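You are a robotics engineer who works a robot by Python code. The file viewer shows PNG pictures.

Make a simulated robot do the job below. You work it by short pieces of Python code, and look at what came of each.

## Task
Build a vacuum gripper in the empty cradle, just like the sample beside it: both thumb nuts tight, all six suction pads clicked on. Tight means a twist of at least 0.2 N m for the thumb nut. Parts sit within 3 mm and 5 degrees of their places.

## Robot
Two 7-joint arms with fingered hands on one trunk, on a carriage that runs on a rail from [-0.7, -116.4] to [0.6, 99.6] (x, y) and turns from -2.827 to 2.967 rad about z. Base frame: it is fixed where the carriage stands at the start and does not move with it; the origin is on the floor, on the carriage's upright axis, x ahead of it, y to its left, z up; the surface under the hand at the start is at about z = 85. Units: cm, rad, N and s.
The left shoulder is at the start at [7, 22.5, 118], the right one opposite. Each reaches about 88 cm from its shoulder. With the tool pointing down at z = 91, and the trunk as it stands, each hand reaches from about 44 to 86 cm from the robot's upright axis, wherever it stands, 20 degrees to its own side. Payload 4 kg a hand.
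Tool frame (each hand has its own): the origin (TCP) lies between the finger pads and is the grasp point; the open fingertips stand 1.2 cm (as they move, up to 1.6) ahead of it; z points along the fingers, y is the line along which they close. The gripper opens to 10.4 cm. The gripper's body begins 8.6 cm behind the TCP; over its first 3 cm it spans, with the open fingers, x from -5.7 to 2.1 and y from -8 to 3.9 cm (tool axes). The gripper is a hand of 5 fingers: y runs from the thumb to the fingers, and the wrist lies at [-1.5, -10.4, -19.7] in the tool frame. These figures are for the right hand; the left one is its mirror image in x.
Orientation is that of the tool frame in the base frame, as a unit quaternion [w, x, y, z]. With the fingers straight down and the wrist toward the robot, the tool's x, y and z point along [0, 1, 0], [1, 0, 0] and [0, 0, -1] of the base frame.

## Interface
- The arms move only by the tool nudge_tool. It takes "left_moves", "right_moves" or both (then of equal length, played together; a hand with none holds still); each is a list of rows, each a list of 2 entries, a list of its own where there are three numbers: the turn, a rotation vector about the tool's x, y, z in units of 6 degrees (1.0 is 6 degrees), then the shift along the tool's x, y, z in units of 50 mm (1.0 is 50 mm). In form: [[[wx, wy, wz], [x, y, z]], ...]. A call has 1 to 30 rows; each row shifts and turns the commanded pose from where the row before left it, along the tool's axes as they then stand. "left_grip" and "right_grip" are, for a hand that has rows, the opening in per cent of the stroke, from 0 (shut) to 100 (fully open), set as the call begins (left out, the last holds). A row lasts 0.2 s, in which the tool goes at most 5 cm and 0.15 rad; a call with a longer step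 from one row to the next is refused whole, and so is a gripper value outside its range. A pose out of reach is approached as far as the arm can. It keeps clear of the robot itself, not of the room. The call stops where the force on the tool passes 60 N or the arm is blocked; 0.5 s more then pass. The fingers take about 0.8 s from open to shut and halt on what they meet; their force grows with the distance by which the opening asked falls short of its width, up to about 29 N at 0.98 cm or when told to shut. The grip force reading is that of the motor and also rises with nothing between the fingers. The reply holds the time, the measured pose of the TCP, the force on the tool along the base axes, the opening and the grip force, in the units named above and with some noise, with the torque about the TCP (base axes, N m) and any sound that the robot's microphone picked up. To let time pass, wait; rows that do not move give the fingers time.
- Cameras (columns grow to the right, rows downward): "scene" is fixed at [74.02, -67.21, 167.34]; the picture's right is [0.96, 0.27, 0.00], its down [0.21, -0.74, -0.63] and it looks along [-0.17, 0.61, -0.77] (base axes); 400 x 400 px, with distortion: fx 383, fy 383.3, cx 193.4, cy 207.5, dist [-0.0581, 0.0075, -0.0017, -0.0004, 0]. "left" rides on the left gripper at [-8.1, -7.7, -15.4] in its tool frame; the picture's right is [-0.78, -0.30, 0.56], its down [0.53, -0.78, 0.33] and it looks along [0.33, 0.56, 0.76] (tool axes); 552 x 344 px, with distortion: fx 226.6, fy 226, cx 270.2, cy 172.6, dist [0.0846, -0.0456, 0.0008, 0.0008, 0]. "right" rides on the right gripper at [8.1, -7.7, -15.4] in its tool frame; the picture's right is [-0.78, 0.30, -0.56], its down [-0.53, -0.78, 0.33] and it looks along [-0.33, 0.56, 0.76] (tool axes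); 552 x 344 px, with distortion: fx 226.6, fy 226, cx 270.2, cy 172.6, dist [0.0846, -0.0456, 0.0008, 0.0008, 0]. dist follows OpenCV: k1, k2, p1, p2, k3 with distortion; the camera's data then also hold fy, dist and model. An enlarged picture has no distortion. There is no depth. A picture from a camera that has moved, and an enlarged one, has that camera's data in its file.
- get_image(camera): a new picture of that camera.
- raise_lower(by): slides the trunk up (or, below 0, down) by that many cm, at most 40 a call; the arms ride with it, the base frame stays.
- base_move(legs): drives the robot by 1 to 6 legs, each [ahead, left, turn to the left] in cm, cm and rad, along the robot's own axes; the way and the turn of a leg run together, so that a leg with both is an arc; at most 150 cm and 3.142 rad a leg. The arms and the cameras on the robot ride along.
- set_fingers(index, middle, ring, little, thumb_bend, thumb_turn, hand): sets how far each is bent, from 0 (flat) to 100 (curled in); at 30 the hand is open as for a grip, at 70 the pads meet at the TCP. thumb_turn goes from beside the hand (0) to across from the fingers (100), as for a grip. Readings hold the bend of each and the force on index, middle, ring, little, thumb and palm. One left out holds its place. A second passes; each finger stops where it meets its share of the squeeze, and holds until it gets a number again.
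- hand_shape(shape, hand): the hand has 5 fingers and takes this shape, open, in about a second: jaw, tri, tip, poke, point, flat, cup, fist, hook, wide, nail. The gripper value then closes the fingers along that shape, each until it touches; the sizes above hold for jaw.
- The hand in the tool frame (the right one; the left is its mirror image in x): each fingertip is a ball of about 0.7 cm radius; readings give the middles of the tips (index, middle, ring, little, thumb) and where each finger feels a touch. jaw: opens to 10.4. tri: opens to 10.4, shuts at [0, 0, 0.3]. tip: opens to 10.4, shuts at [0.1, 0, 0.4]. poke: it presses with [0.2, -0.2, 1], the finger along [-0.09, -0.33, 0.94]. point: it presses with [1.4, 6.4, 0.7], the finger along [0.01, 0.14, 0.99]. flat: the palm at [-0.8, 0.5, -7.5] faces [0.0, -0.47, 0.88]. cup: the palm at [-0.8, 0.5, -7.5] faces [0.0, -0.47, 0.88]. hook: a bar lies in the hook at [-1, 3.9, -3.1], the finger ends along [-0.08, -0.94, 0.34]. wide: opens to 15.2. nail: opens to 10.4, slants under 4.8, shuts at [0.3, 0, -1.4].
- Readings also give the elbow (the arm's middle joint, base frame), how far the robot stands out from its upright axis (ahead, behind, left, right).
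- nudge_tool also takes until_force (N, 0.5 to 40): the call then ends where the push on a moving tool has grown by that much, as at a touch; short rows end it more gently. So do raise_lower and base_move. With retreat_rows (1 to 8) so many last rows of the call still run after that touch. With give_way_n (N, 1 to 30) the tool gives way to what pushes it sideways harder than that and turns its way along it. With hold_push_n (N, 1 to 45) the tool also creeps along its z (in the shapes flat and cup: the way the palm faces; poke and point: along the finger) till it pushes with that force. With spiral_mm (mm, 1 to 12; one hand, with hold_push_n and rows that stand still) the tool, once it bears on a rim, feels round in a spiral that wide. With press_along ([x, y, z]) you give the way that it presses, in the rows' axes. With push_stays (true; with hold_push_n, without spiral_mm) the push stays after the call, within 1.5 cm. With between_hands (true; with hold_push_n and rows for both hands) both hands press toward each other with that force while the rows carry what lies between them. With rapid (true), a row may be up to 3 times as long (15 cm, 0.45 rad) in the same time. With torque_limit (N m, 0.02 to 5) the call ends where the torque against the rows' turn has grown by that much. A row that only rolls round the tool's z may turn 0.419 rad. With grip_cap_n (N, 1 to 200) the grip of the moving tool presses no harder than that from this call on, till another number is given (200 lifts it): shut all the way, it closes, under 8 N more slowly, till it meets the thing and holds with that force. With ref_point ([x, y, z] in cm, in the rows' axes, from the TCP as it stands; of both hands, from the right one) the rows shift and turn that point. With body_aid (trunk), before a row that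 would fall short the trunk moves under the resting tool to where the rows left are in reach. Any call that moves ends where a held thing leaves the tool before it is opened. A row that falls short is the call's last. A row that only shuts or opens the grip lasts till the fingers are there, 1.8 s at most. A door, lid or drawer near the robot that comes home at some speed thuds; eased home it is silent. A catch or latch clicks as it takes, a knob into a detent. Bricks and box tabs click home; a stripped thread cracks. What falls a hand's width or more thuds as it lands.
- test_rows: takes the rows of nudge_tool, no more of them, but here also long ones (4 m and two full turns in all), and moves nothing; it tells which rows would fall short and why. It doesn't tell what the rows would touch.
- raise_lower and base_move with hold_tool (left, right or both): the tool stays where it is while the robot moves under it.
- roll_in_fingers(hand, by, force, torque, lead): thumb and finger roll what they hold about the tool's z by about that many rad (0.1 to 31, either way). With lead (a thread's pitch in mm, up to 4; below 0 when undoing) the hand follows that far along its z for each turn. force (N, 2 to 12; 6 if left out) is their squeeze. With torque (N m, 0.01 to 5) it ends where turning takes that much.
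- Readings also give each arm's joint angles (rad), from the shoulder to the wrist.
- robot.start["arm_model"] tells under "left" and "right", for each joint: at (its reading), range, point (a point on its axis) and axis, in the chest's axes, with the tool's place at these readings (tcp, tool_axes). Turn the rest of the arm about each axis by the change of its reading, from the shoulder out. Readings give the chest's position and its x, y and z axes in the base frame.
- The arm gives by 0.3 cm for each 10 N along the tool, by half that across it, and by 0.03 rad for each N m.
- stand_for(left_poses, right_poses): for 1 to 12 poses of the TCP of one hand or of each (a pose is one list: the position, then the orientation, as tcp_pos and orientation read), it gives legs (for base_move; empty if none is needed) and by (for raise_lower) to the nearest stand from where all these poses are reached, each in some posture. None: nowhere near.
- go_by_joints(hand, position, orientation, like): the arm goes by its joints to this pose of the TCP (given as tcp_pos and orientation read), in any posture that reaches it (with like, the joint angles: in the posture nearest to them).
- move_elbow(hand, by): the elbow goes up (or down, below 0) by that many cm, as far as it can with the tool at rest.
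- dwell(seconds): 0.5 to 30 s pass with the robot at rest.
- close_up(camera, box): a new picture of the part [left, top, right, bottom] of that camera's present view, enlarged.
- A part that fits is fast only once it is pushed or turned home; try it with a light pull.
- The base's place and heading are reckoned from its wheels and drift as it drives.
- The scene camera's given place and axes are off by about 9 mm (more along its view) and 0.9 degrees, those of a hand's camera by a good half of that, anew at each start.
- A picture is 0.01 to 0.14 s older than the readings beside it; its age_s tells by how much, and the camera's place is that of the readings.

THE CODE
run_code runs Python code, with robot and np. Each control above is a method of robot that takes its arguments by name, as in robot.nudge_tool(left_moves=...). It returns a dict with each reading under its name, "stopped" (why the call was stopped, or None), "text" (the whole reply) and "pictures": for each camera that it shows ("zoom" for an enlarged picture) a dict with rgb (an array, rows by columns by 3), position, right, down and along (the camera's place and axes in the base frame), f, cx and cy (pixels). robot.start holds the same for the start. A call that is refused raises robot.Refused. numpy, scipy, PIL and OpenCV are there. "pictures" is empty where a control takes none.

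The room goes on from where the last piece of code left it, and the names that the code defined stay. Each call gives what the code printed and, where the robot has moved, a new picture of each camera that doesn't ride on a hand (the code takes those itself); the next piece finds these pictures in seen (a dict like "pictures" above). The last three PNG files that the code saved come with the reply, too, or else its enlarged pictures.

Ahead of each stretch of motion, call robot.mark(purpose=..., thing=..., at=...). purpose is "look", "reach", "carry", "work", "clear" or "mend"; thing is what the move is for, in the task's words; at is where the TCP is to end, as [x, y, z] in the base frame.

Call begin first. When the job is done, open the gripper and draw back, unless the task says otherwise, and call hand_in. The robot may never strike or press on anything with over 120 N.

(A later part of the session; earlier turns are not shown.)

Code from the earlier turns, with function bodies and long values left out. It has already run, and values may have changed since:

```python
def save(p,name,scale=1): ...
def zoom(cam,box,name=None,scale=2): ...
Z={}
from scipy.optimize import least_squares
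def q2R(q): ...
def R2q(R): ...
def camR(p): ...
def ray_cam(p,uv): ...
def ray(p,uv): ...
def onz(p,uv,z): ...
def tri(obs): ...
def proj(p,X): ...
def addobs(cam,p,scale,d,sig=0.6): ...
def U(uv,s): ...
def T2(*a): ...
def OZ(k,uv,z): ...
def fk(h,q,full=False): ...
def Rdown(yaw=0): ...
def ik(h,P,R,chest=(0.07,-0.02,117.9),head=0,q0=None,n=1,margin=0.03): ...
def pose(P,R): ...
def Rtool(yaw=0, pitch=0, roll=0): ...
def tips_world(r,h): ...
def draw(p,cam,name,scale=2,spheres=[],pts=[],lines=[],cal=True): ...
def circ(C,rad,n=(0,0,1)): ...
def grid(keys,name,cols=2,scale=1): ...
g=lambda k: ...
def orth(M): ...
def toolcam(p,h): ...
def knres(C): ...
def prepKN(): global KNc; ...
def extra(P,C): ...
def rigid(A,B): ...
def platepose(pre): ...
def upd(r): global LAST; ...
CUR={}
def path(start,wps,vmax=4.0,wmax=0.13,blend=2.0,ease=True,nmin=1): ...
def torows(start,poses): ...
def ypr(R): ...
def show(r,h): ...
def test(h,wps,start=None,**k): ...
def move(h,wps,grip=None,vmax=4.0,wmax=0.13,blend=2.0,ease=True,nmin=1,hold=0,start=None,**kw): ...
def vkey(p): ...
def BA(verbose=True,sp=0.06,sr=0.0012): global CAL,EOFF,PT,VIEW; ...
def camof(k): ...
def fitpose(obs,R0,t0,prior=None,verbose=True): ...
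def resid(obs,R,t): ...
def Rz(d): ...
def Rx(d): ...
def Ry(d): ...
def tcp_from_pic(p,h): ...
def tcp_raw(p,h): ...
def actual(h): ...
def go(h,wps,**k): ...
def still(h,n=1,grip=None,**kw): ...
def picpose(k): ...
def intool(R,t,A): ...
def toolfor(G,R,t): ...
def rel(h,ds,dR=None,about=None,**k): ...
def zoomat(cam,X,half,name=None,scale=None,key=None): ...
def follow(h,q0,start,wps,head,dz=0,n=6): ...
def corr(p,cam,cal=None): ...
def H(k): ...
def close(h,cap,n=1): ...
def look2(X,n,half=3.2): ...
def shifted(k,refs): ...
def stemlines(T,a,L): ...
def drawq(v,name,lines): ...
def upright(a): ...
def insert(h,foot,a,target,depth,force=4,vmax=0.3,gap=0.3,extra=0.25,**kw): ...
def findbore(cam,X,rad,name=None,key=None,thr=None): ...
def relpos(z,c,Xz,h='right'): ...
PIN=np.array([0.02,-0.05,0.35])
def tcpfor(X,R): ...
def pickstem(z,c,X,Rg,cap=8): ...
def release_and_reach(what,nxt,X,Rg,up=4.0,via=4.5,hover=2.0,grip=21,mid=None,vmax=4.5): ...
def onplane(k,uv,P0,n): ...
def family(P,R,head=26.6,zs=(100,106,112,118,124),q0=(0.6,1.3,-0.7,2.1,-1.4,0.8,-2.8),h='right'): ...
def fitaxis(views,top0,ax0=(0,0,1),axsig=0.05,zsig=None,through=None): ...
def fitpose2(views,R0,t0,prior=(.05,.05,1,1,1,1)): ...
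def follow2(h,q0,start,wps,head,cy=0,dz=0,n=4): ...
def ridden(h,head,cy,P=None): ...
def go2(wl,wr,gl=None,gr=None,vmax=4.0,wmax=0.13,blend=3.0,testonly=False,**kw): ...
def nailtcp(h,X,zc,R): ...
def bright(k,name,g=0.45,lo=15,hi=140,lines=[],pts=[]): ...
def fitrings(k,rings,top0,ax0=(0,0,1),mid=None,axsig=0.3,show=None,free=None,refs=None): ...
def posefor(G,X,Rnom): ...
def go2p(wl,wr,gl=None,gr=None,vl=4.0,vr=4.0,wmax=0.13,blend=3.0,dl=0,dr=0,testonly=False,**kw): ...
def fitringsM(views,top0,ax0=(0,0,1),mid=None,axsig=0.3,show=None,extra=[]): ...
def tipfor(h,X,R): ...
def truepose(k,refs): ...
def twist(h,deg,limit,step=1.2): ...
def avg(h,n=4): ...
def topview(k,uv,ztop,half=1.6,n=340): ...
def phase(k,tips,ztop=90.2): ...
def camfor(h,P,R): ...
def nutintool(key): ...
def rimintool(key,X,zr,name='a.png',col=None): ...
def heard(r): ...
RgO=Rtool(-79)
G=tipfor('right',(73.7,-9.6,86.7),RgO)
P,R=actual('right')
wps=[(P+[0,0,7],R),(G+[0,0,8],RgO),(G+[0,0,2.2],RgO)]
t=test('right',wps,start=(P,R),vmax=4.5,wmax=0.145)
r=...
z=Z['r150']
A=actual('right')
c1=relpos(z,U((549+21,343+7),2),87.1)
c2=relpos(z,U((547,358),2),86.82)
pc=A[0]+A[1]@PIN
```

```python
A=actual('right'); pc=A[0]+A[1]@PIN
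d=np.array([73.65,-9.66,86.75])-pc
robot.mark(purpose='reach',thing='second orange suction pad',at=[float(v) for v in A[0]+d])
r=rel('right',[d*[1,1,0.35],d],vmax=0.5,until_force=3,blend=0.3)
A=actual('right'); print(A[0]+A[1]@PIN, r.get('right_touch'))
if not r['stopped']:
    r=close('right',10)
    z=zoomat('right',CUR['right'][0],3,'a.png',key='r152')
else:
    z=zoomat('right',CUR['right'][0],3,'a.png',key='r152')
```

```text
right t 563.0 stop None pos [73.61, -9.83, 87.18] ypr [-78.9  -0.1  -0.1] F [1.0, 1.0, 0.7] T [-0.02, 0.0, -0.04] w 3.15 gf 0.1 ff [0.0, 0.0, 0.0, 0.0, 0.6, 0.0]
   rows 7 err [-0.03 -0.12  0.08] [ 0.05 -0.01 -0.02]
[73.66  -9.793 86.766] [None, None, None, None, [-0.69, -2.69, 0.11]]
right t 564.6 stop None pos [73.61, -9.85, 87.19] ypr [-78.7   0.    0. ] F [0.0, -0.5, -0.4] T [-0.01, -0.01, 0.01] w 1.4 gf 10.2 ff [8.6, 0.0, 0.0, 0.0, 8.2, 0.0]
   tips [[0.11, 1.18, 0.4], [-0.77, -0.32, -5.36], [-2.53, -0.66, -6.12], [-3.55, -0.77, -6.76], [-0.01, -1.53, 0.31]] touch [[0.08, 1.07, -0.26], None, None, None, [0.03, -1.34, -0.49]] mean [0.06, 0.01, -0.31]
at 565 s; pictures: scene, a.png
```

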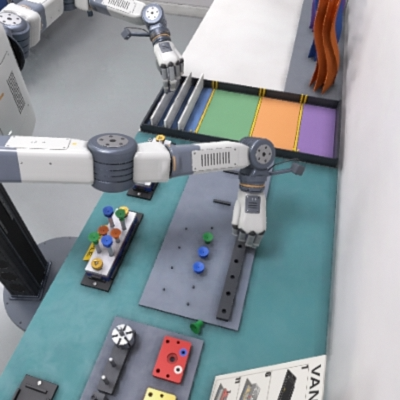

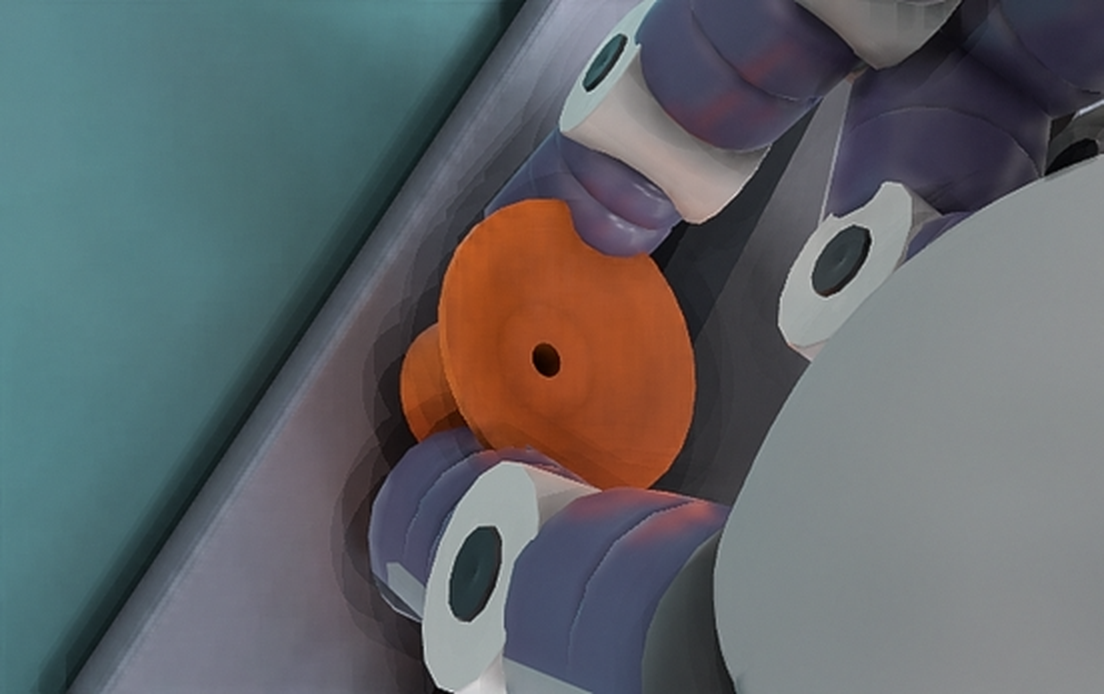

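```python
def padfit1(key,rim,bore,foot,H,top0,rf=0.68,axsig=0.3,mid=None):
    rings=[(1.31,0,rim),(0,0.28,[bore])]+([(rf,H,foot)] if foot else [])
    T,a=fitringsM([(key,[],rings,1.5)],np.array(top0),axsig=axsig,show=True,mid=mid)
    P,R=picpose(key); print('tool: top',R.T@(T-P),'foot',R.T@(T-H*a-P),'axis',R.T@a)
    return R.T@(T-H*a-P),R.T@a
GO1=padfit1('r152',[(440,310),(447,252),(470,220),(520,199),(660,268),(685,315),(694,380),(688,435),(665,475),(447,375),(465,420)],(546,360),[(401,380),(406,350),(425,328),(404,412),(415,437)],1.5,(73.6,-9.7,88))
```

```text
top [73.881 -9.558 87.913] axis [ 0.022 -0.101  0.995] tilt 5.9 res [-2.1  2.   1.4 -2.2  1.2  1.9 -0.7  0.2 -0.6 -1.  -0.2  2.7 -2.1 -0.9  0.6  0.3 -0.1  0.1 -0.2  0.3]
tool: top [ 0.273 -0.265 -0.807] foot [ 0.274 -0.425  0.685] axis [-0.001  0.106 -0.994]
at 565 s; pictures: a.png
```

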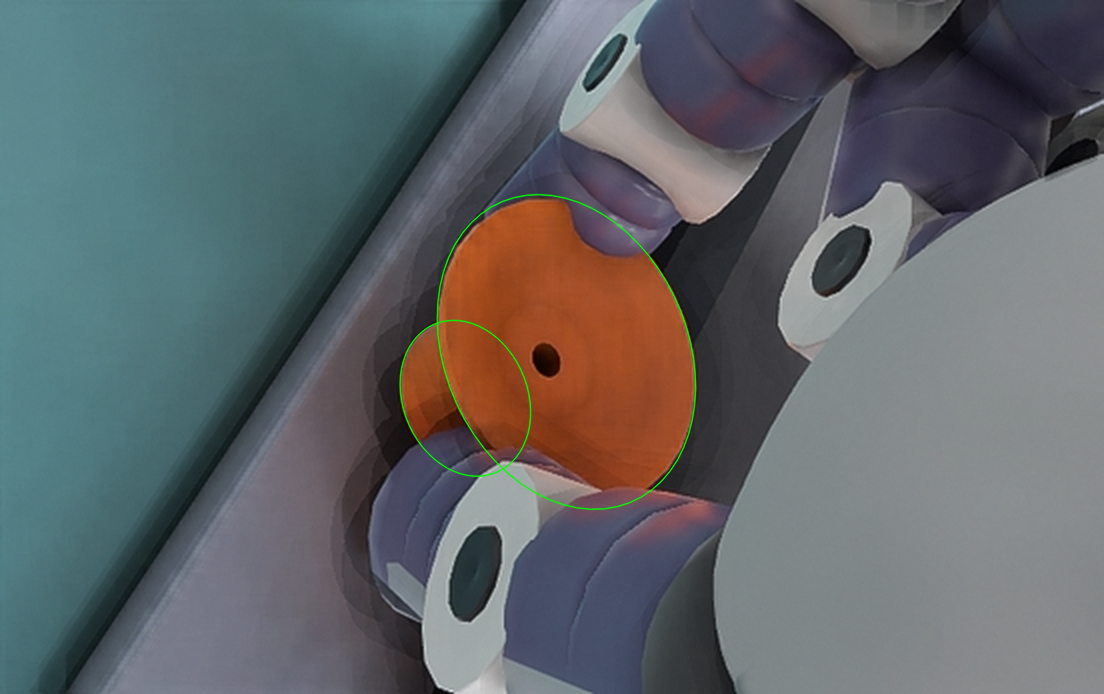

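```python
GO1=(np.array([0.06,-0.29,1.07]),GO1[1])
X=PT['t2n']+[0,0,0.65]
Pp,Rp=posefor(GO1,X,Rtool(57)); print(Pp,ypr(Rp))
P,R=actual('right')
robot.mark(purpose='carry',thing='second orange suction pad onto the near short stem',at=[float(v) for v in Pp-[0,0,1.25]])
wps=[(P+[0,0,4],R),(P+[-4,2,10.5],R),(Pp+[0,0,6],Rp),(Pp,Rp)]
wps=[(P+[0,0,5],R),(0.5*(P+Pp)+[0,0,9],Rtool(-11,-3)),(Pp+[0,0,6],Rp),(Pp,Rp)]
t=test('right',wps,start=(P,R),vmax=4.0,wmax=0.14); print(t[:300])
if t.startswith('every'):
    r=go('right',wps,vmax=4.0,wmax=0.14,blend=2.0,hold=1)
    print(r['right_fingertips'],r['right_touch'],r['right_joint angles'])
    z=zoomat('right',X,3.5,'a.png',key='r153')
    z=zoomat('left',X,4.5,'b.png',key='l154')
```

```text
[39.139  9.454 92.845] [57.003 -6.112 -0.055]
every row is in reach
right fingertips at the last pose, as now bent (base frame): [[39.8, 10.8, 92.5], [39.4, 8.5, 98.0], [40.5, 7.2, 98.8], [41.4, 6.5, 99.4], [38.3, 8.4, 92.3]]
right t 569.4 stop None pos [39.31, 9.72, 92.88] ypr [56.9 -6.1  0. ] F [0.3, 0.5, -0.3] T [-0.01, 0.0, -0.01] w 1.42 gf 10.4 ff [8.2, 0.0, 0.1, 0.0, 7.9, 0.0]
   rows 23 err [0.17 0.27 0.04] [ 0.02  0.07 -0.05]
[[0.11, 1.18, 0.4], [-0.82, -0.18, -5.92], [-2.55, -0.36, -6.62], [-3.67, -0.46, -7.13], [0.04, -1.57, 0.27]] [[0.16, 1.02, -0.38], None, None, None, [0.08, -1.27, -0.54]] [1.611, 0.36, -1.834, 2.154, -2.429, 1.056, -1.799]
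at 569 s; pictures: scene, a.png, b.png
```

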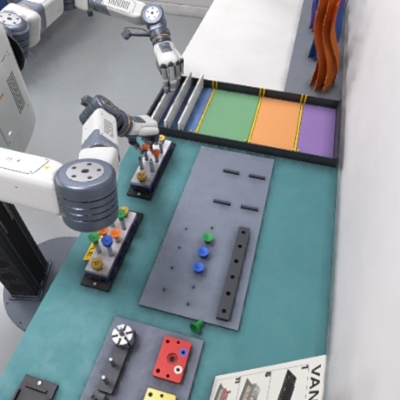

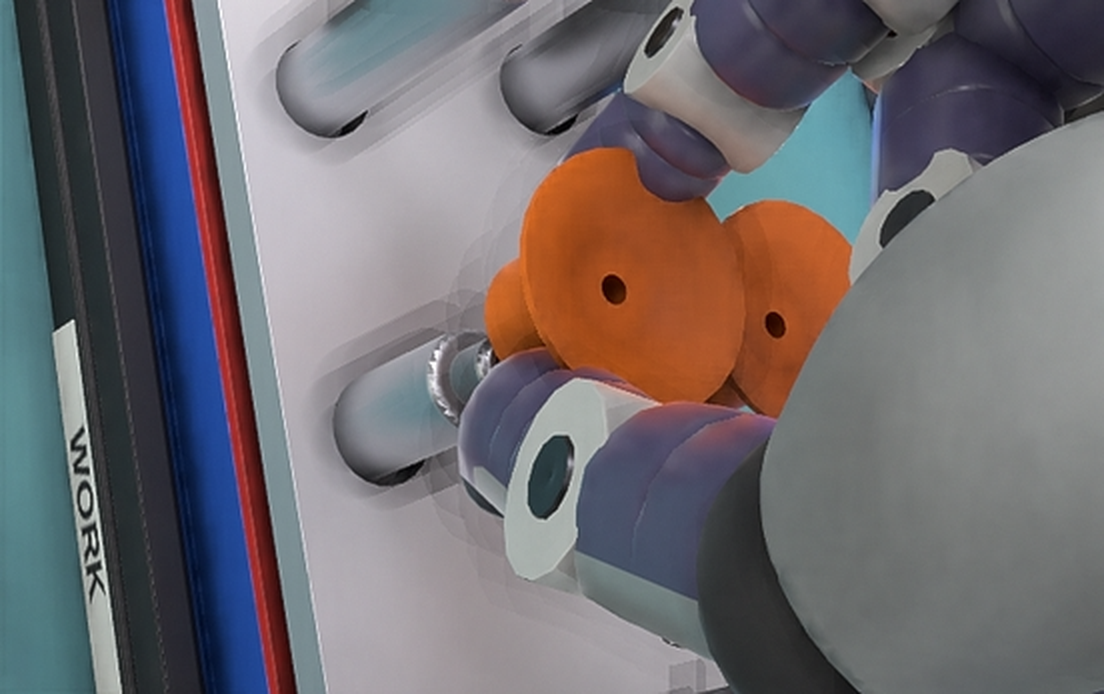

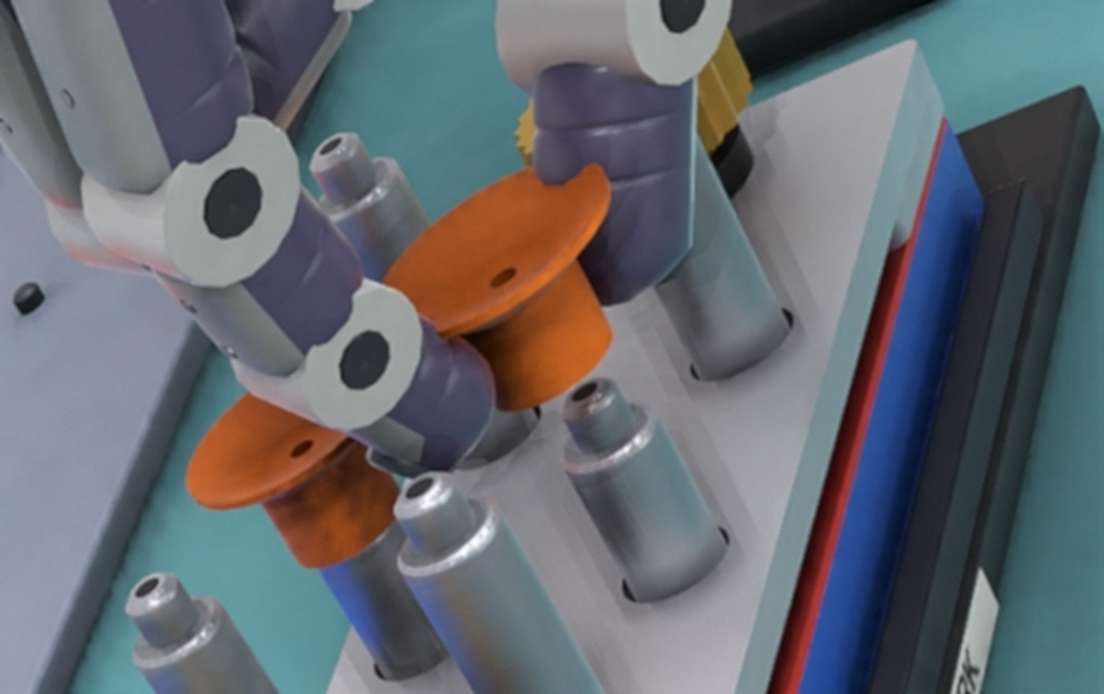

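```python
PT['p2f']=PT['t2f']+[0,0,0.62]
refsL=[(PT['t2n'],(587,391)),(PT['t1n'],(422,486)),(PT['t1f'],(149,585)),(PT['t3f'],(332,146)),(PT['p2f'],(301,448))]
refsR=[(PT['p2f'],(775,324))]
ex=[circ(PT['t2n'],0.33),circ(PT['t2n']-[0,0,0.6],0.55),circ(PT['t2n']-[0,0,2.55],0.55)]
vR=('r153',refsR,[(1.31,0,[(521,245),(530,198),(555,165),(595,148),(712,210),(735,245),(745,295),(741,350),(720,392),(530,310),(550,350)]),(0,0.28,[(614,289)]),(0.68,1.5,[(486,305),(492,277),(510,262),(488,335),(498,358)])],1.5)
vL=('l154',refsL,[(1.31,0,[(387,277),(410,243),(450,210),(500,180),(600,166),(611,195),(595,235),(555,275),(500,315),(455,334)]),(0,0.28,[(503,277)]),(0.68,1.5,[(612,333),(600,360),(570,388),(535,405),(505,410)])],1.5)
T,a=fitringsM([vR,vL],X+[0,0,1.5],show=True,extra=ex)
foot=T-1.5*a; print('foot',foot,foot-PT['t2n'])
P,R=truepose('r153',refsR); print('in tool',R.T@(foot-P),R.T@a)
```

```text
r153 shift [ 0.103 -0.118  0.076]
   l154 shift [ 0.005  0.05  -0.039]
top [39.107  9.562 93.231] axis [-0.009  0.024  1.   ] tilt 1.5 res [-2.6 -1.4 -0.9 -0.3  1.7  4.1  2.1  1.9  2.5 -1.5 -1.2  1.6 -1.   1.1  3.3  1.9  1.5  1.4  0.3  2.7  1.9  1.6  1.4  1.3  2.4  0.5  0.6 -0.8 -2.4
 -2.1  2.1  2.5  2.6  1.7  1.5  0.1 -0.1]
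foot [39.121  9.526 91.732] [0.126 0.186 0.632]
   r153 shift [ 0.103 -0.118  0.076]
in tool [ 0.106 -0.271  0.963] [ 0.019  0.12  -0.993]
at 569 s; pictures: a.png, b.png
```

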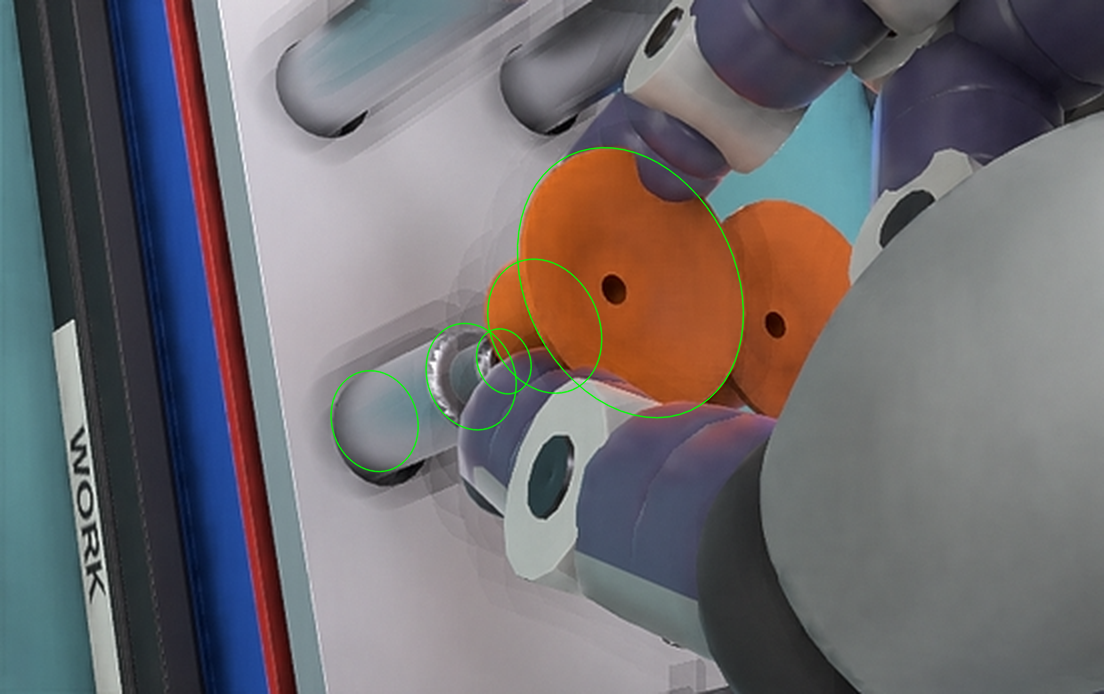

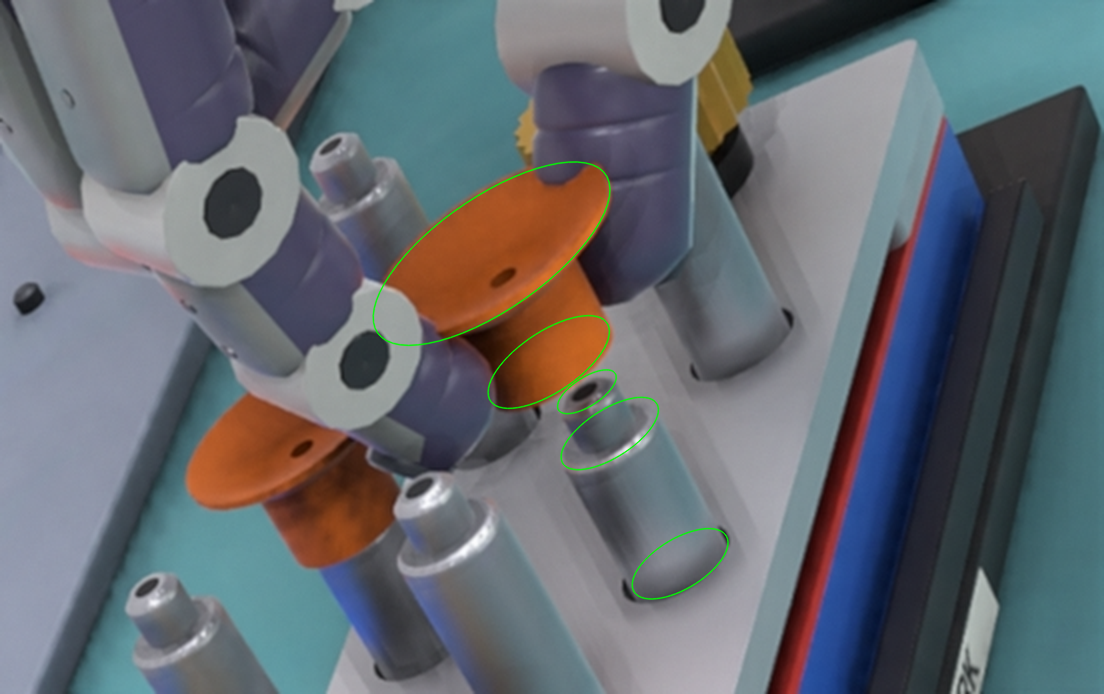

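```python
refsR=[(PT['t2n']-[0,0,0.6],(471,384)),(PT['t2n']-[0,0,2.55],(376,427))]
vR=(vR[0],refsR,vR[2],1.5)
T,a=fitringsM([vR,vL],X+[0,0,1.5])
foot=T-1.5*a; print('foot',foot,foot-PT['t2n'])
robot.mark(purpose='work',thing='second orange suction pad: press it onto its stem',at=[float(v) for v in CUR['right'][0]+PT['t2n']-foot-[0,0,0.6]])
r=insert('right',foot,a,PT['t2n'],0.6,force=4,vmax=0.25,gap=0.3,extra=0.25)
print(heard(r),r['right_fingertips'])
z=zoomat('right',X,3.5,'a.png',key='r155')
z=zoomat('left',X,4.5,'b.png',key='l156')
```

```text
r153 shift [ 0.102 -0.04   0.093]
   l154 shift [ 0.005  0.05  -0.039]
top [39.083  9.632 93.27 ] axis [-0.009  0.024  1.   ] tilt 1.4 res [-2.9 -1.6 -1.  -0.2  1.9  4.2  2.2  1.9  2.3 -1.8 -1.5  1.4 -0.8  0.7  3.   1.9  1.1  0.9 -0.2  2.4  1.6  1.4  1.7  1.8  2.8  0.8  0.8 -0.8 -3.
 -1.9  2.5  2.7  2.6  1.6  1.1  0.1 -0.1]
foot [39.096  9.596 91.771] [0.101 0.256 0.671]
right t 571.4 stop None pos [39.05, 9.45, 91.33] ypr [56.8 -6.8  0.9] F [-0.1, 0.0, 0.5] T [0.03, 0.03, 0.0] w 1.27 gf 10.5 ff [7.9, 0.0, 0.0, 0.0, 7.8, 0.0]
   left to the seat -0.19 touch [[0.09, 0.8, -0.28], None, None, None, [0.01, -1.1, -0.37]] []
[] [[0.08, 0.82, 0.25], [-0.82, -0.18, -5.92], [-2.55, -0.36, -6.62], [-3.67, -0.46, -7.13], [0.11, -1.25, 0.19]]
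at 571 s; pictures: scene, a.png, b.png
```

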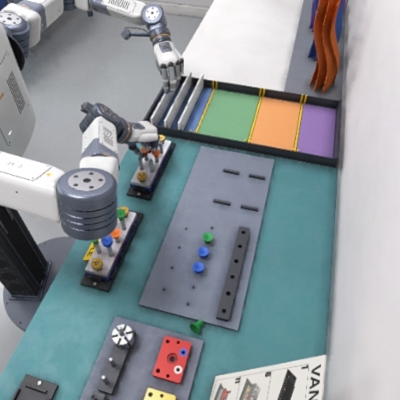

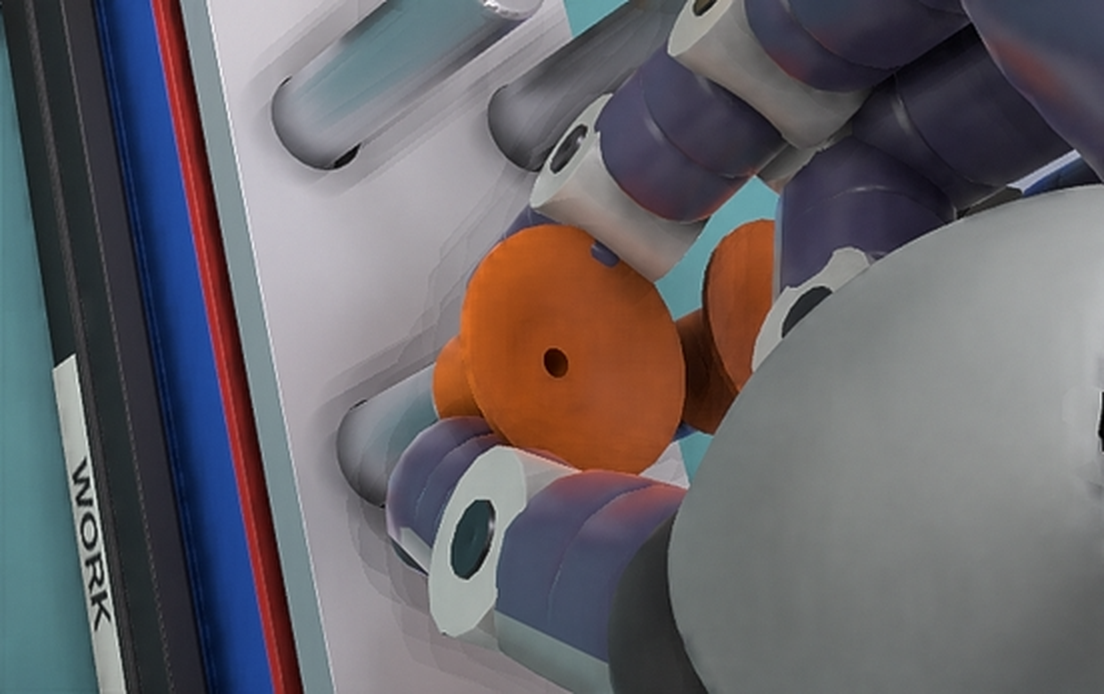

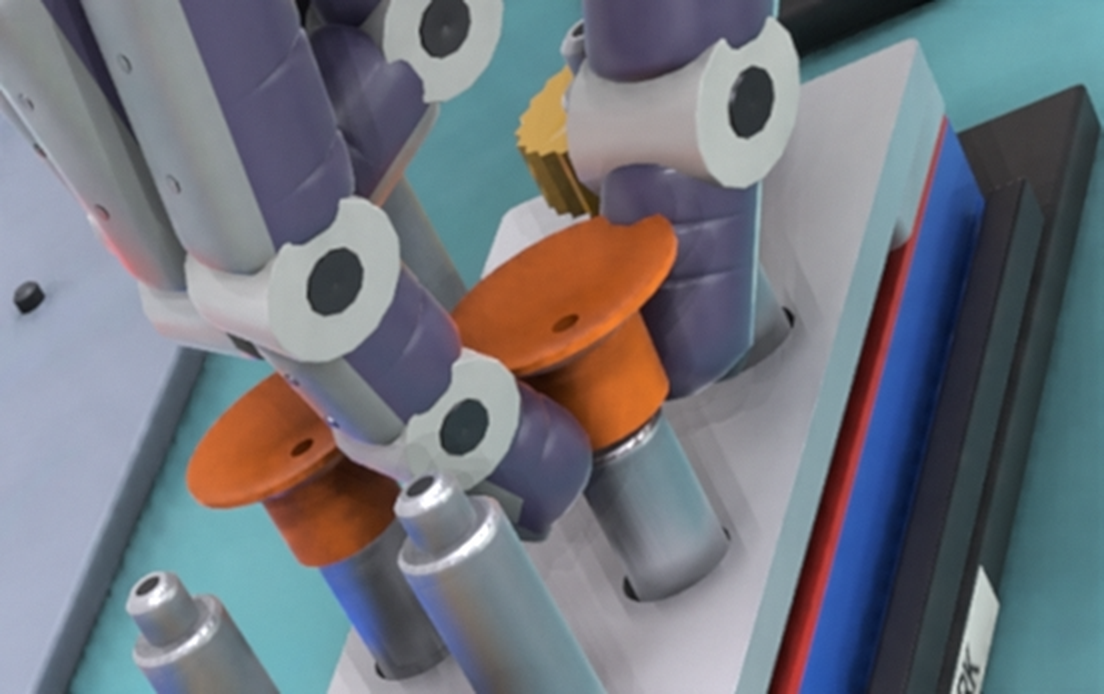

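```python
refsL=[(PT['t1n'],(420,487)),(PT['t1f'],(149,585)),(PT['p2f'],(302,447))]
refsR=[(PT['t2n']-[0,0,2.55],(378,452))]
vR=('r155',refsR,[(1.31,0,[(461,320),(470,272),(495,242),(540,224),(655,285),(675,325),(685,375),(680,420),(655,462),(470,380),(490,422)]),(0,0.28,[(556,362)]),(0.68,1.5,[(433,385),(438,355),(455,337),(437,412)])],1.5)
vL=('l156',refsL,[(1.31,0,[(452,312),(480,280),(520,250),(570,226),(660,215),(677,240),(665,275),(625,320),(570,358),(520,377)]),(0,0.28,[(566,323)]),(0.68,1.5,[(668,385),(657,408),(630,433),(598,450)])],1.5)
T,a=fitringsM([vR,vL],X+[0,0,0.7],show=True,extra=ex)
foot=T-1.5*a; print('foot',foot,foot-PT['t2n'])
P,R=truepose('r155',refsR); print('in tool',R.T@(foot-P),R.T@a)
```

```text
r155 shift [0.093 0.075 0.081]
   l156 shift [-0.008  0.052 -0.03 ]
top [38.877  9.301 92.293] axis [-0.047  0.004  0.999] tilt 2.7 res [-2.5 -0.7 -1.   0.2  3.7  3.2  2.7  2.4  1.4 -2.1 -1.   0.5 -1.4  0.5  2.   1.8  0.9  0.3  1.3  1.5  0.5  1.9  2.   1.3  1.   1.  -0.7 -3.7 -2.
  2.6  2.8  3.   3.1  0.2  0. ]
foot [38.948  9.295 90.795] [-0.047 -0.045 -0.305]
   r155 shift [0.093 0.075 0.081]
in tool [ 0.093 -0.158  0.497] [ 0.057  0.097 -0.994]
at 571 s; pictures: a.png, b.png
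```

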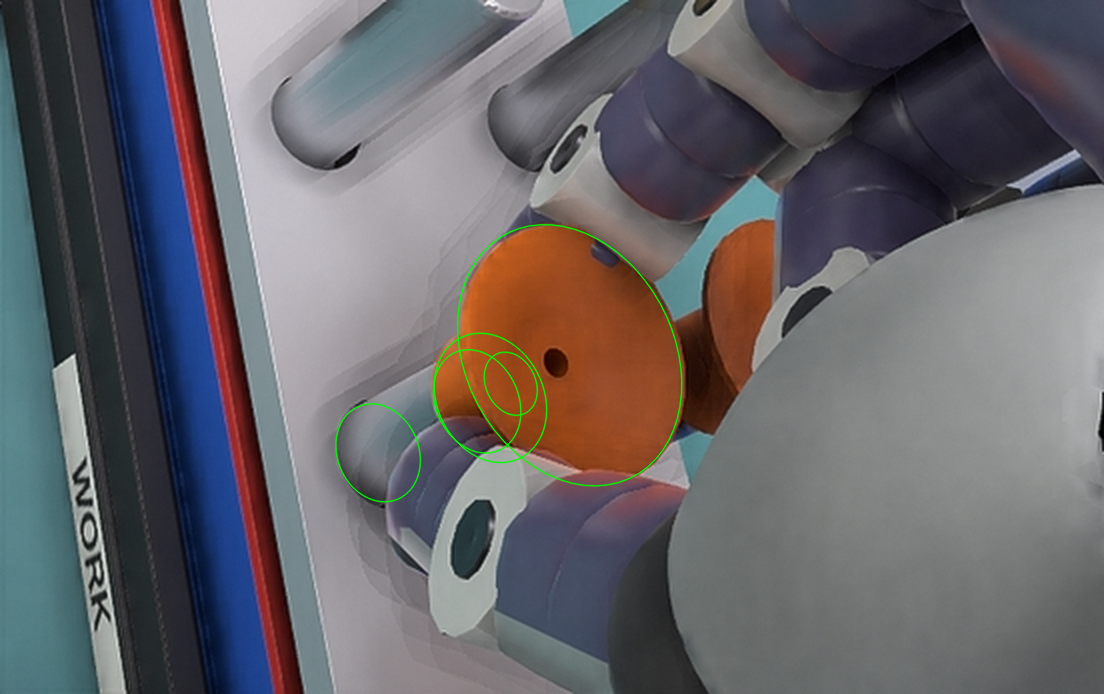

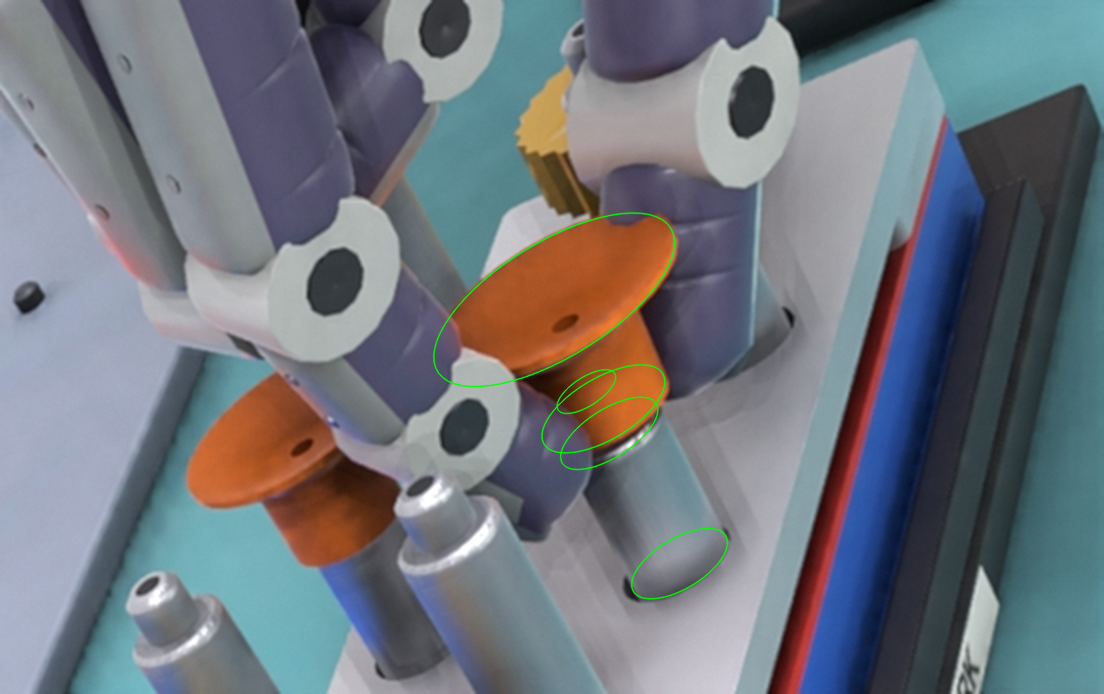

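```python
r=rel('right',[[0.02,0.02,-0.55]],vmax=0.15,until_force=5,ease=False,hold=1)
print(heard(r),r['right_fingertips'],r['right_touch'])
z=zoomat('left',X,4.5,'b.png',key='l157')
```

```text
right t 573.1 stop stopped in row 5 (right hand): the force on the tool changed by as much as was asked; the commanded pose now lies on the row's line, as far along as the tool got pos [39.02, 9.22, 91.1] ypr [56.9 -6.8  0.9] F [0.8, 0.5, 1.7] T [-0.01, 0.01, -0.01] w 1.22 gf 9.5 ff [9.1, 0.0, 0.1, 0.0, 8.1, 0.1]
   rows 5 err [-0.01 -0.11  0.39] [-0.02  0.05  0.15]
['heard: snap'] [[0.08, 0.82, 0.25], [-0.82, -0.18, -5.92], [-2.55, -0.36, -6.62], [-3.67, -0.46, -7.13], [0.11, -1.25, 0.19]] [[0.11, 0.74, -0.22], None, None, None, [0.11, -0.93, -0.01]]
at 573 s; pictures: scene, b.png
```

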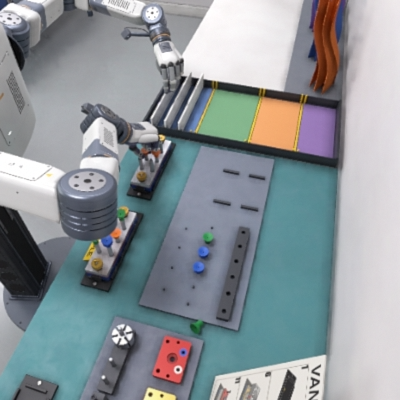

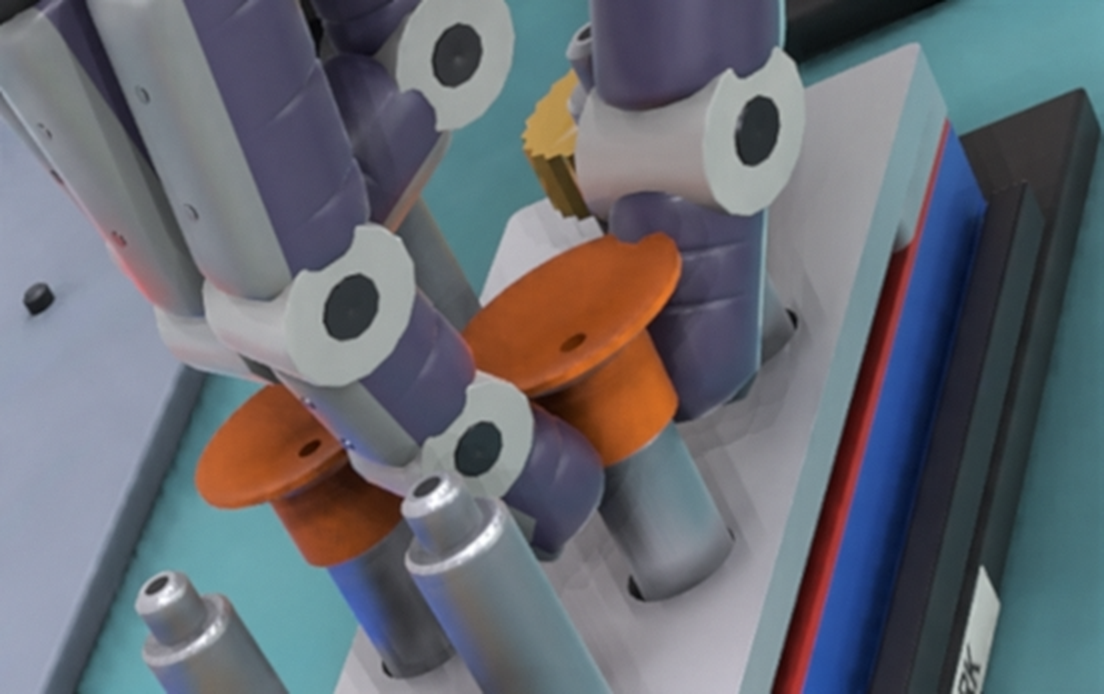

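```python
robot.mark(purpose='work',thing='second orange suction pad: light pull to check it',at=[float(v) for v in CUR['right'][0]+[0,0,0.2]])
r=rel('right',[[0,0,0.25]],vmax=0.1,hold=3,ease=False)
print(r['right_mean force'],heard(r))
z=zoomat('left',X,4.5,'b.png',key='l158')
z=zoomat('scene',(66.2,-33.8,85.8),4.5,'a.png',key='s76')
print(robot.start['arm_model']['right']['range'], r['trunk travel left (down, up)'])
```

```text
right t 574.3 stop None pos [39.04, 9.22, 91.15] ypr [56.9 -6.8  0.9] F [0.9, 0.4, -2.7] T [-0.06, 0.01, -0.02] w 1.21 gf 10.2 ff [9.1, 0.1, 0.1, 0.0, 8.7, 0.1]
   rows 6 err [ 0.1  -0.13 -0.11] [0.05 0.02 0.09]
[0.64, -0.17, -1.41] []
[[-1.15192, 2.96706], [-0.40143, 2.56563], [-2.56563, 2.56563], [0.03491, 2.51327], [-2.86234, 2.86234], [-2.00713, 2.00713], [-3.00197, 3.00197]] [-67.5, 26.5]
at 574 s; pictures: scene, b.png, a.png
```

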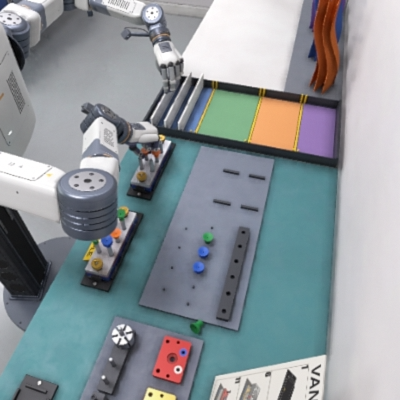

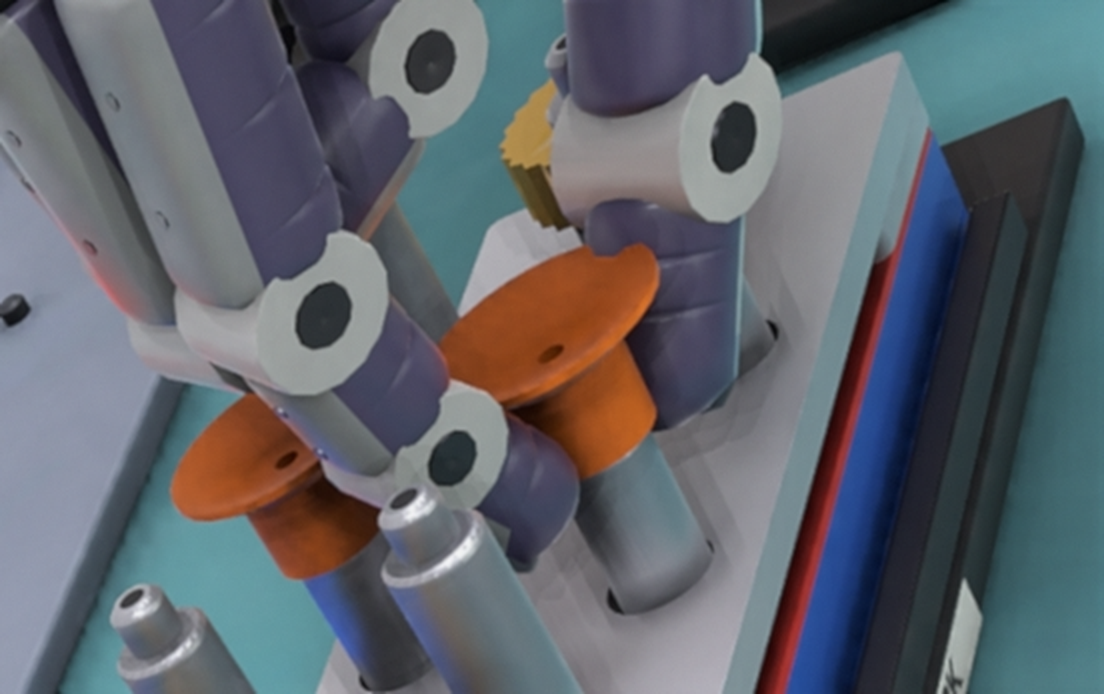

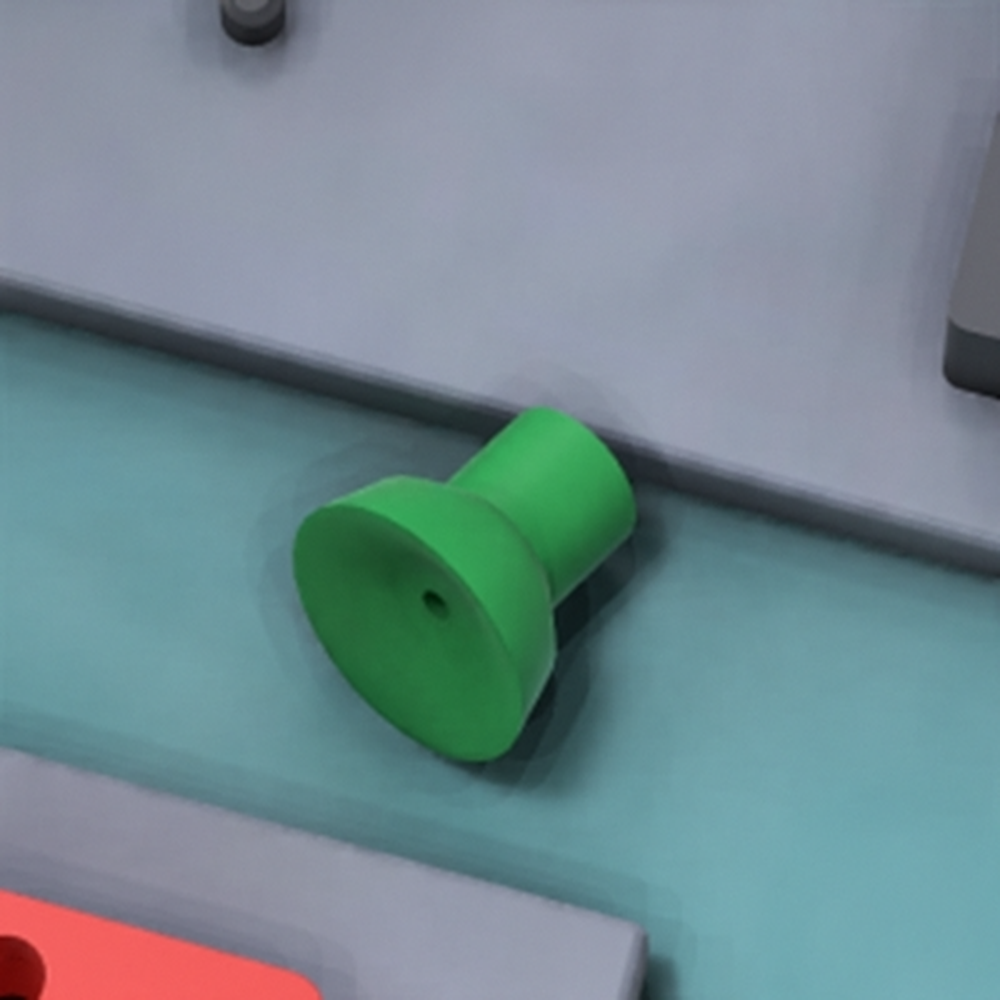

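```python
q=corr(Z['s76'],'scene')
rimpx=[(294,555),(303,520),(335,502),(390,515),(450,570),(500,640),(520,710),(510,748),(480,762),(430,743),(360,688),(310,615)]
footpx=[(527,410),(550,408),(590,430),(622,470),(637,510),(630,532)]
junpx=[(447,485),(490,503),(530,548),(552,600)]
tt=np.linspace(0,2*np.pi,361)[:,None]
def ringres(q,sc,C0,a,rad,px):
    u=np.cross(a,[0.1,0.2,1]); u/=np.linalg.norm(u); v=np.cross(a,u); C=(proj(q,C0+rad*(np.cos(tt)*u+np.sin(tt)*v))+0.5)*sc-0.5; res=[]
    for p_ in px:
        d=C-np.array(p_); i=min(np.argmin((d*d).sum(1)),359); e=C[i+1]-C[i]; e/=np.linalg.norm(e); res.append(d[i,0]*e[1]-d[i,1]*e[0])
    return res
def unp(x):
    az,el=x[3:5]; a=np.array([np.cos(el)*np.cos(az),np.cos(el)*np.sin(az),np.sin(el)]); return x[:3],a
def f(x):
    T,a=unp(x); H,rr,rn,dj,db=x[5:]
    r_=ringres(q,2.5,T,a,rr,rimpx)+ringres(q,2.5,T-H*a,a,rn,footpx)+ringres(q,2.5,T-dj*a,a,rn,junpx)+list((proj(q,T-db*a)[0]+0.5)*2.5-0.5-np.array([434,603]))
    return np.r_[np.array(r_)/2,(T[2]-H*a[2]-rn*np.cos(x[4])-84.9)/0.03]
s=least_squares(f,np.r_[65.6,-35,86.1,np.radians(237),0.3,2.2,1.3,0.68,1.1,0.4]); T,a=unp(s.x); H,rr,rn,dj,db=s.x[5:]
print(T,a,np.degrees(s.x[3:5]),s.x[5:],s.fun.round(1)); print('foot',T-H*a,'rim low',T[2]-rr*np.cos(s.x[4]))
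G2T,G2a=T,a
for px in [(0,280),(400,388),(680,467),(990,552)]: print('edge top',onz(q,U(px,2.5),85.6))
for px in [(0,310),(400,420),(700,500),(990,576)]: print('edge bottom',onz(q,U(px,2.5),84.9))
for px in [(0,750),(640,925)]: print('other mat',onz(q,U(px,2.5),85.6))
print('red',onz(q,U((0,890),2.5),88),onz(q,U((290,968),2.5),88),'bar',onz(q,U((950,322),2.5),87), 'peg',onz(q,U((253,5),2.5),86))
draw(Z['s76'],'scene','a.png',2.5,lines=[circ(T,rr,a),circ(T-H*a,rn,a),circ(T-dj*a,rn,a)])
```

```text
[ 65.6   -35.216  86.097] [-0.449 -0.863  0.23 ] [242.506  13.294] [2.259 1.307 0.696 1.085 0.377] [ 0.  -1.1 -0.3  1.7 -0.6 -0.2 -0.4  0.3  1.1 -0.9  0.1  0.6 -0.3 -0.2  0.3 -0.   0.3 -1.   0.9 -0.5 -1.   1.4  0.5  0.6 -0. ]
foot [ 66.615 -33.266  85.577] rim low 84.82463245933975
edge top [ 61.215 -32.898  85.6  ]
edge top [ 64.916 -32.925  85.6  ]
edge top [ 67.481 -32.974  85.6  ]
edge top [ 70.284 -33.005  85.6  ]
edge bottom [ 61.186 -32.885  84.9  ]
edge bottom [ 64.916 -32.928  84.9  ]
edge bottom [ 67.67  -32.938  84.9  ]
edge bottom [ 70.301 -32.935  84.9  ]
other mat [ 62.444 -36.968  85.6  ]
other mat [ 68.145 -36.981  85.6  ]
red [ 63.128 -38.946  88.   ] [ 65.622 -38.935  88.   ] bar [ 69.545 -31.648  87.   ] peg [ 62.73  -29.963  86.   ]
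at 574 s; pictures: a.png
```

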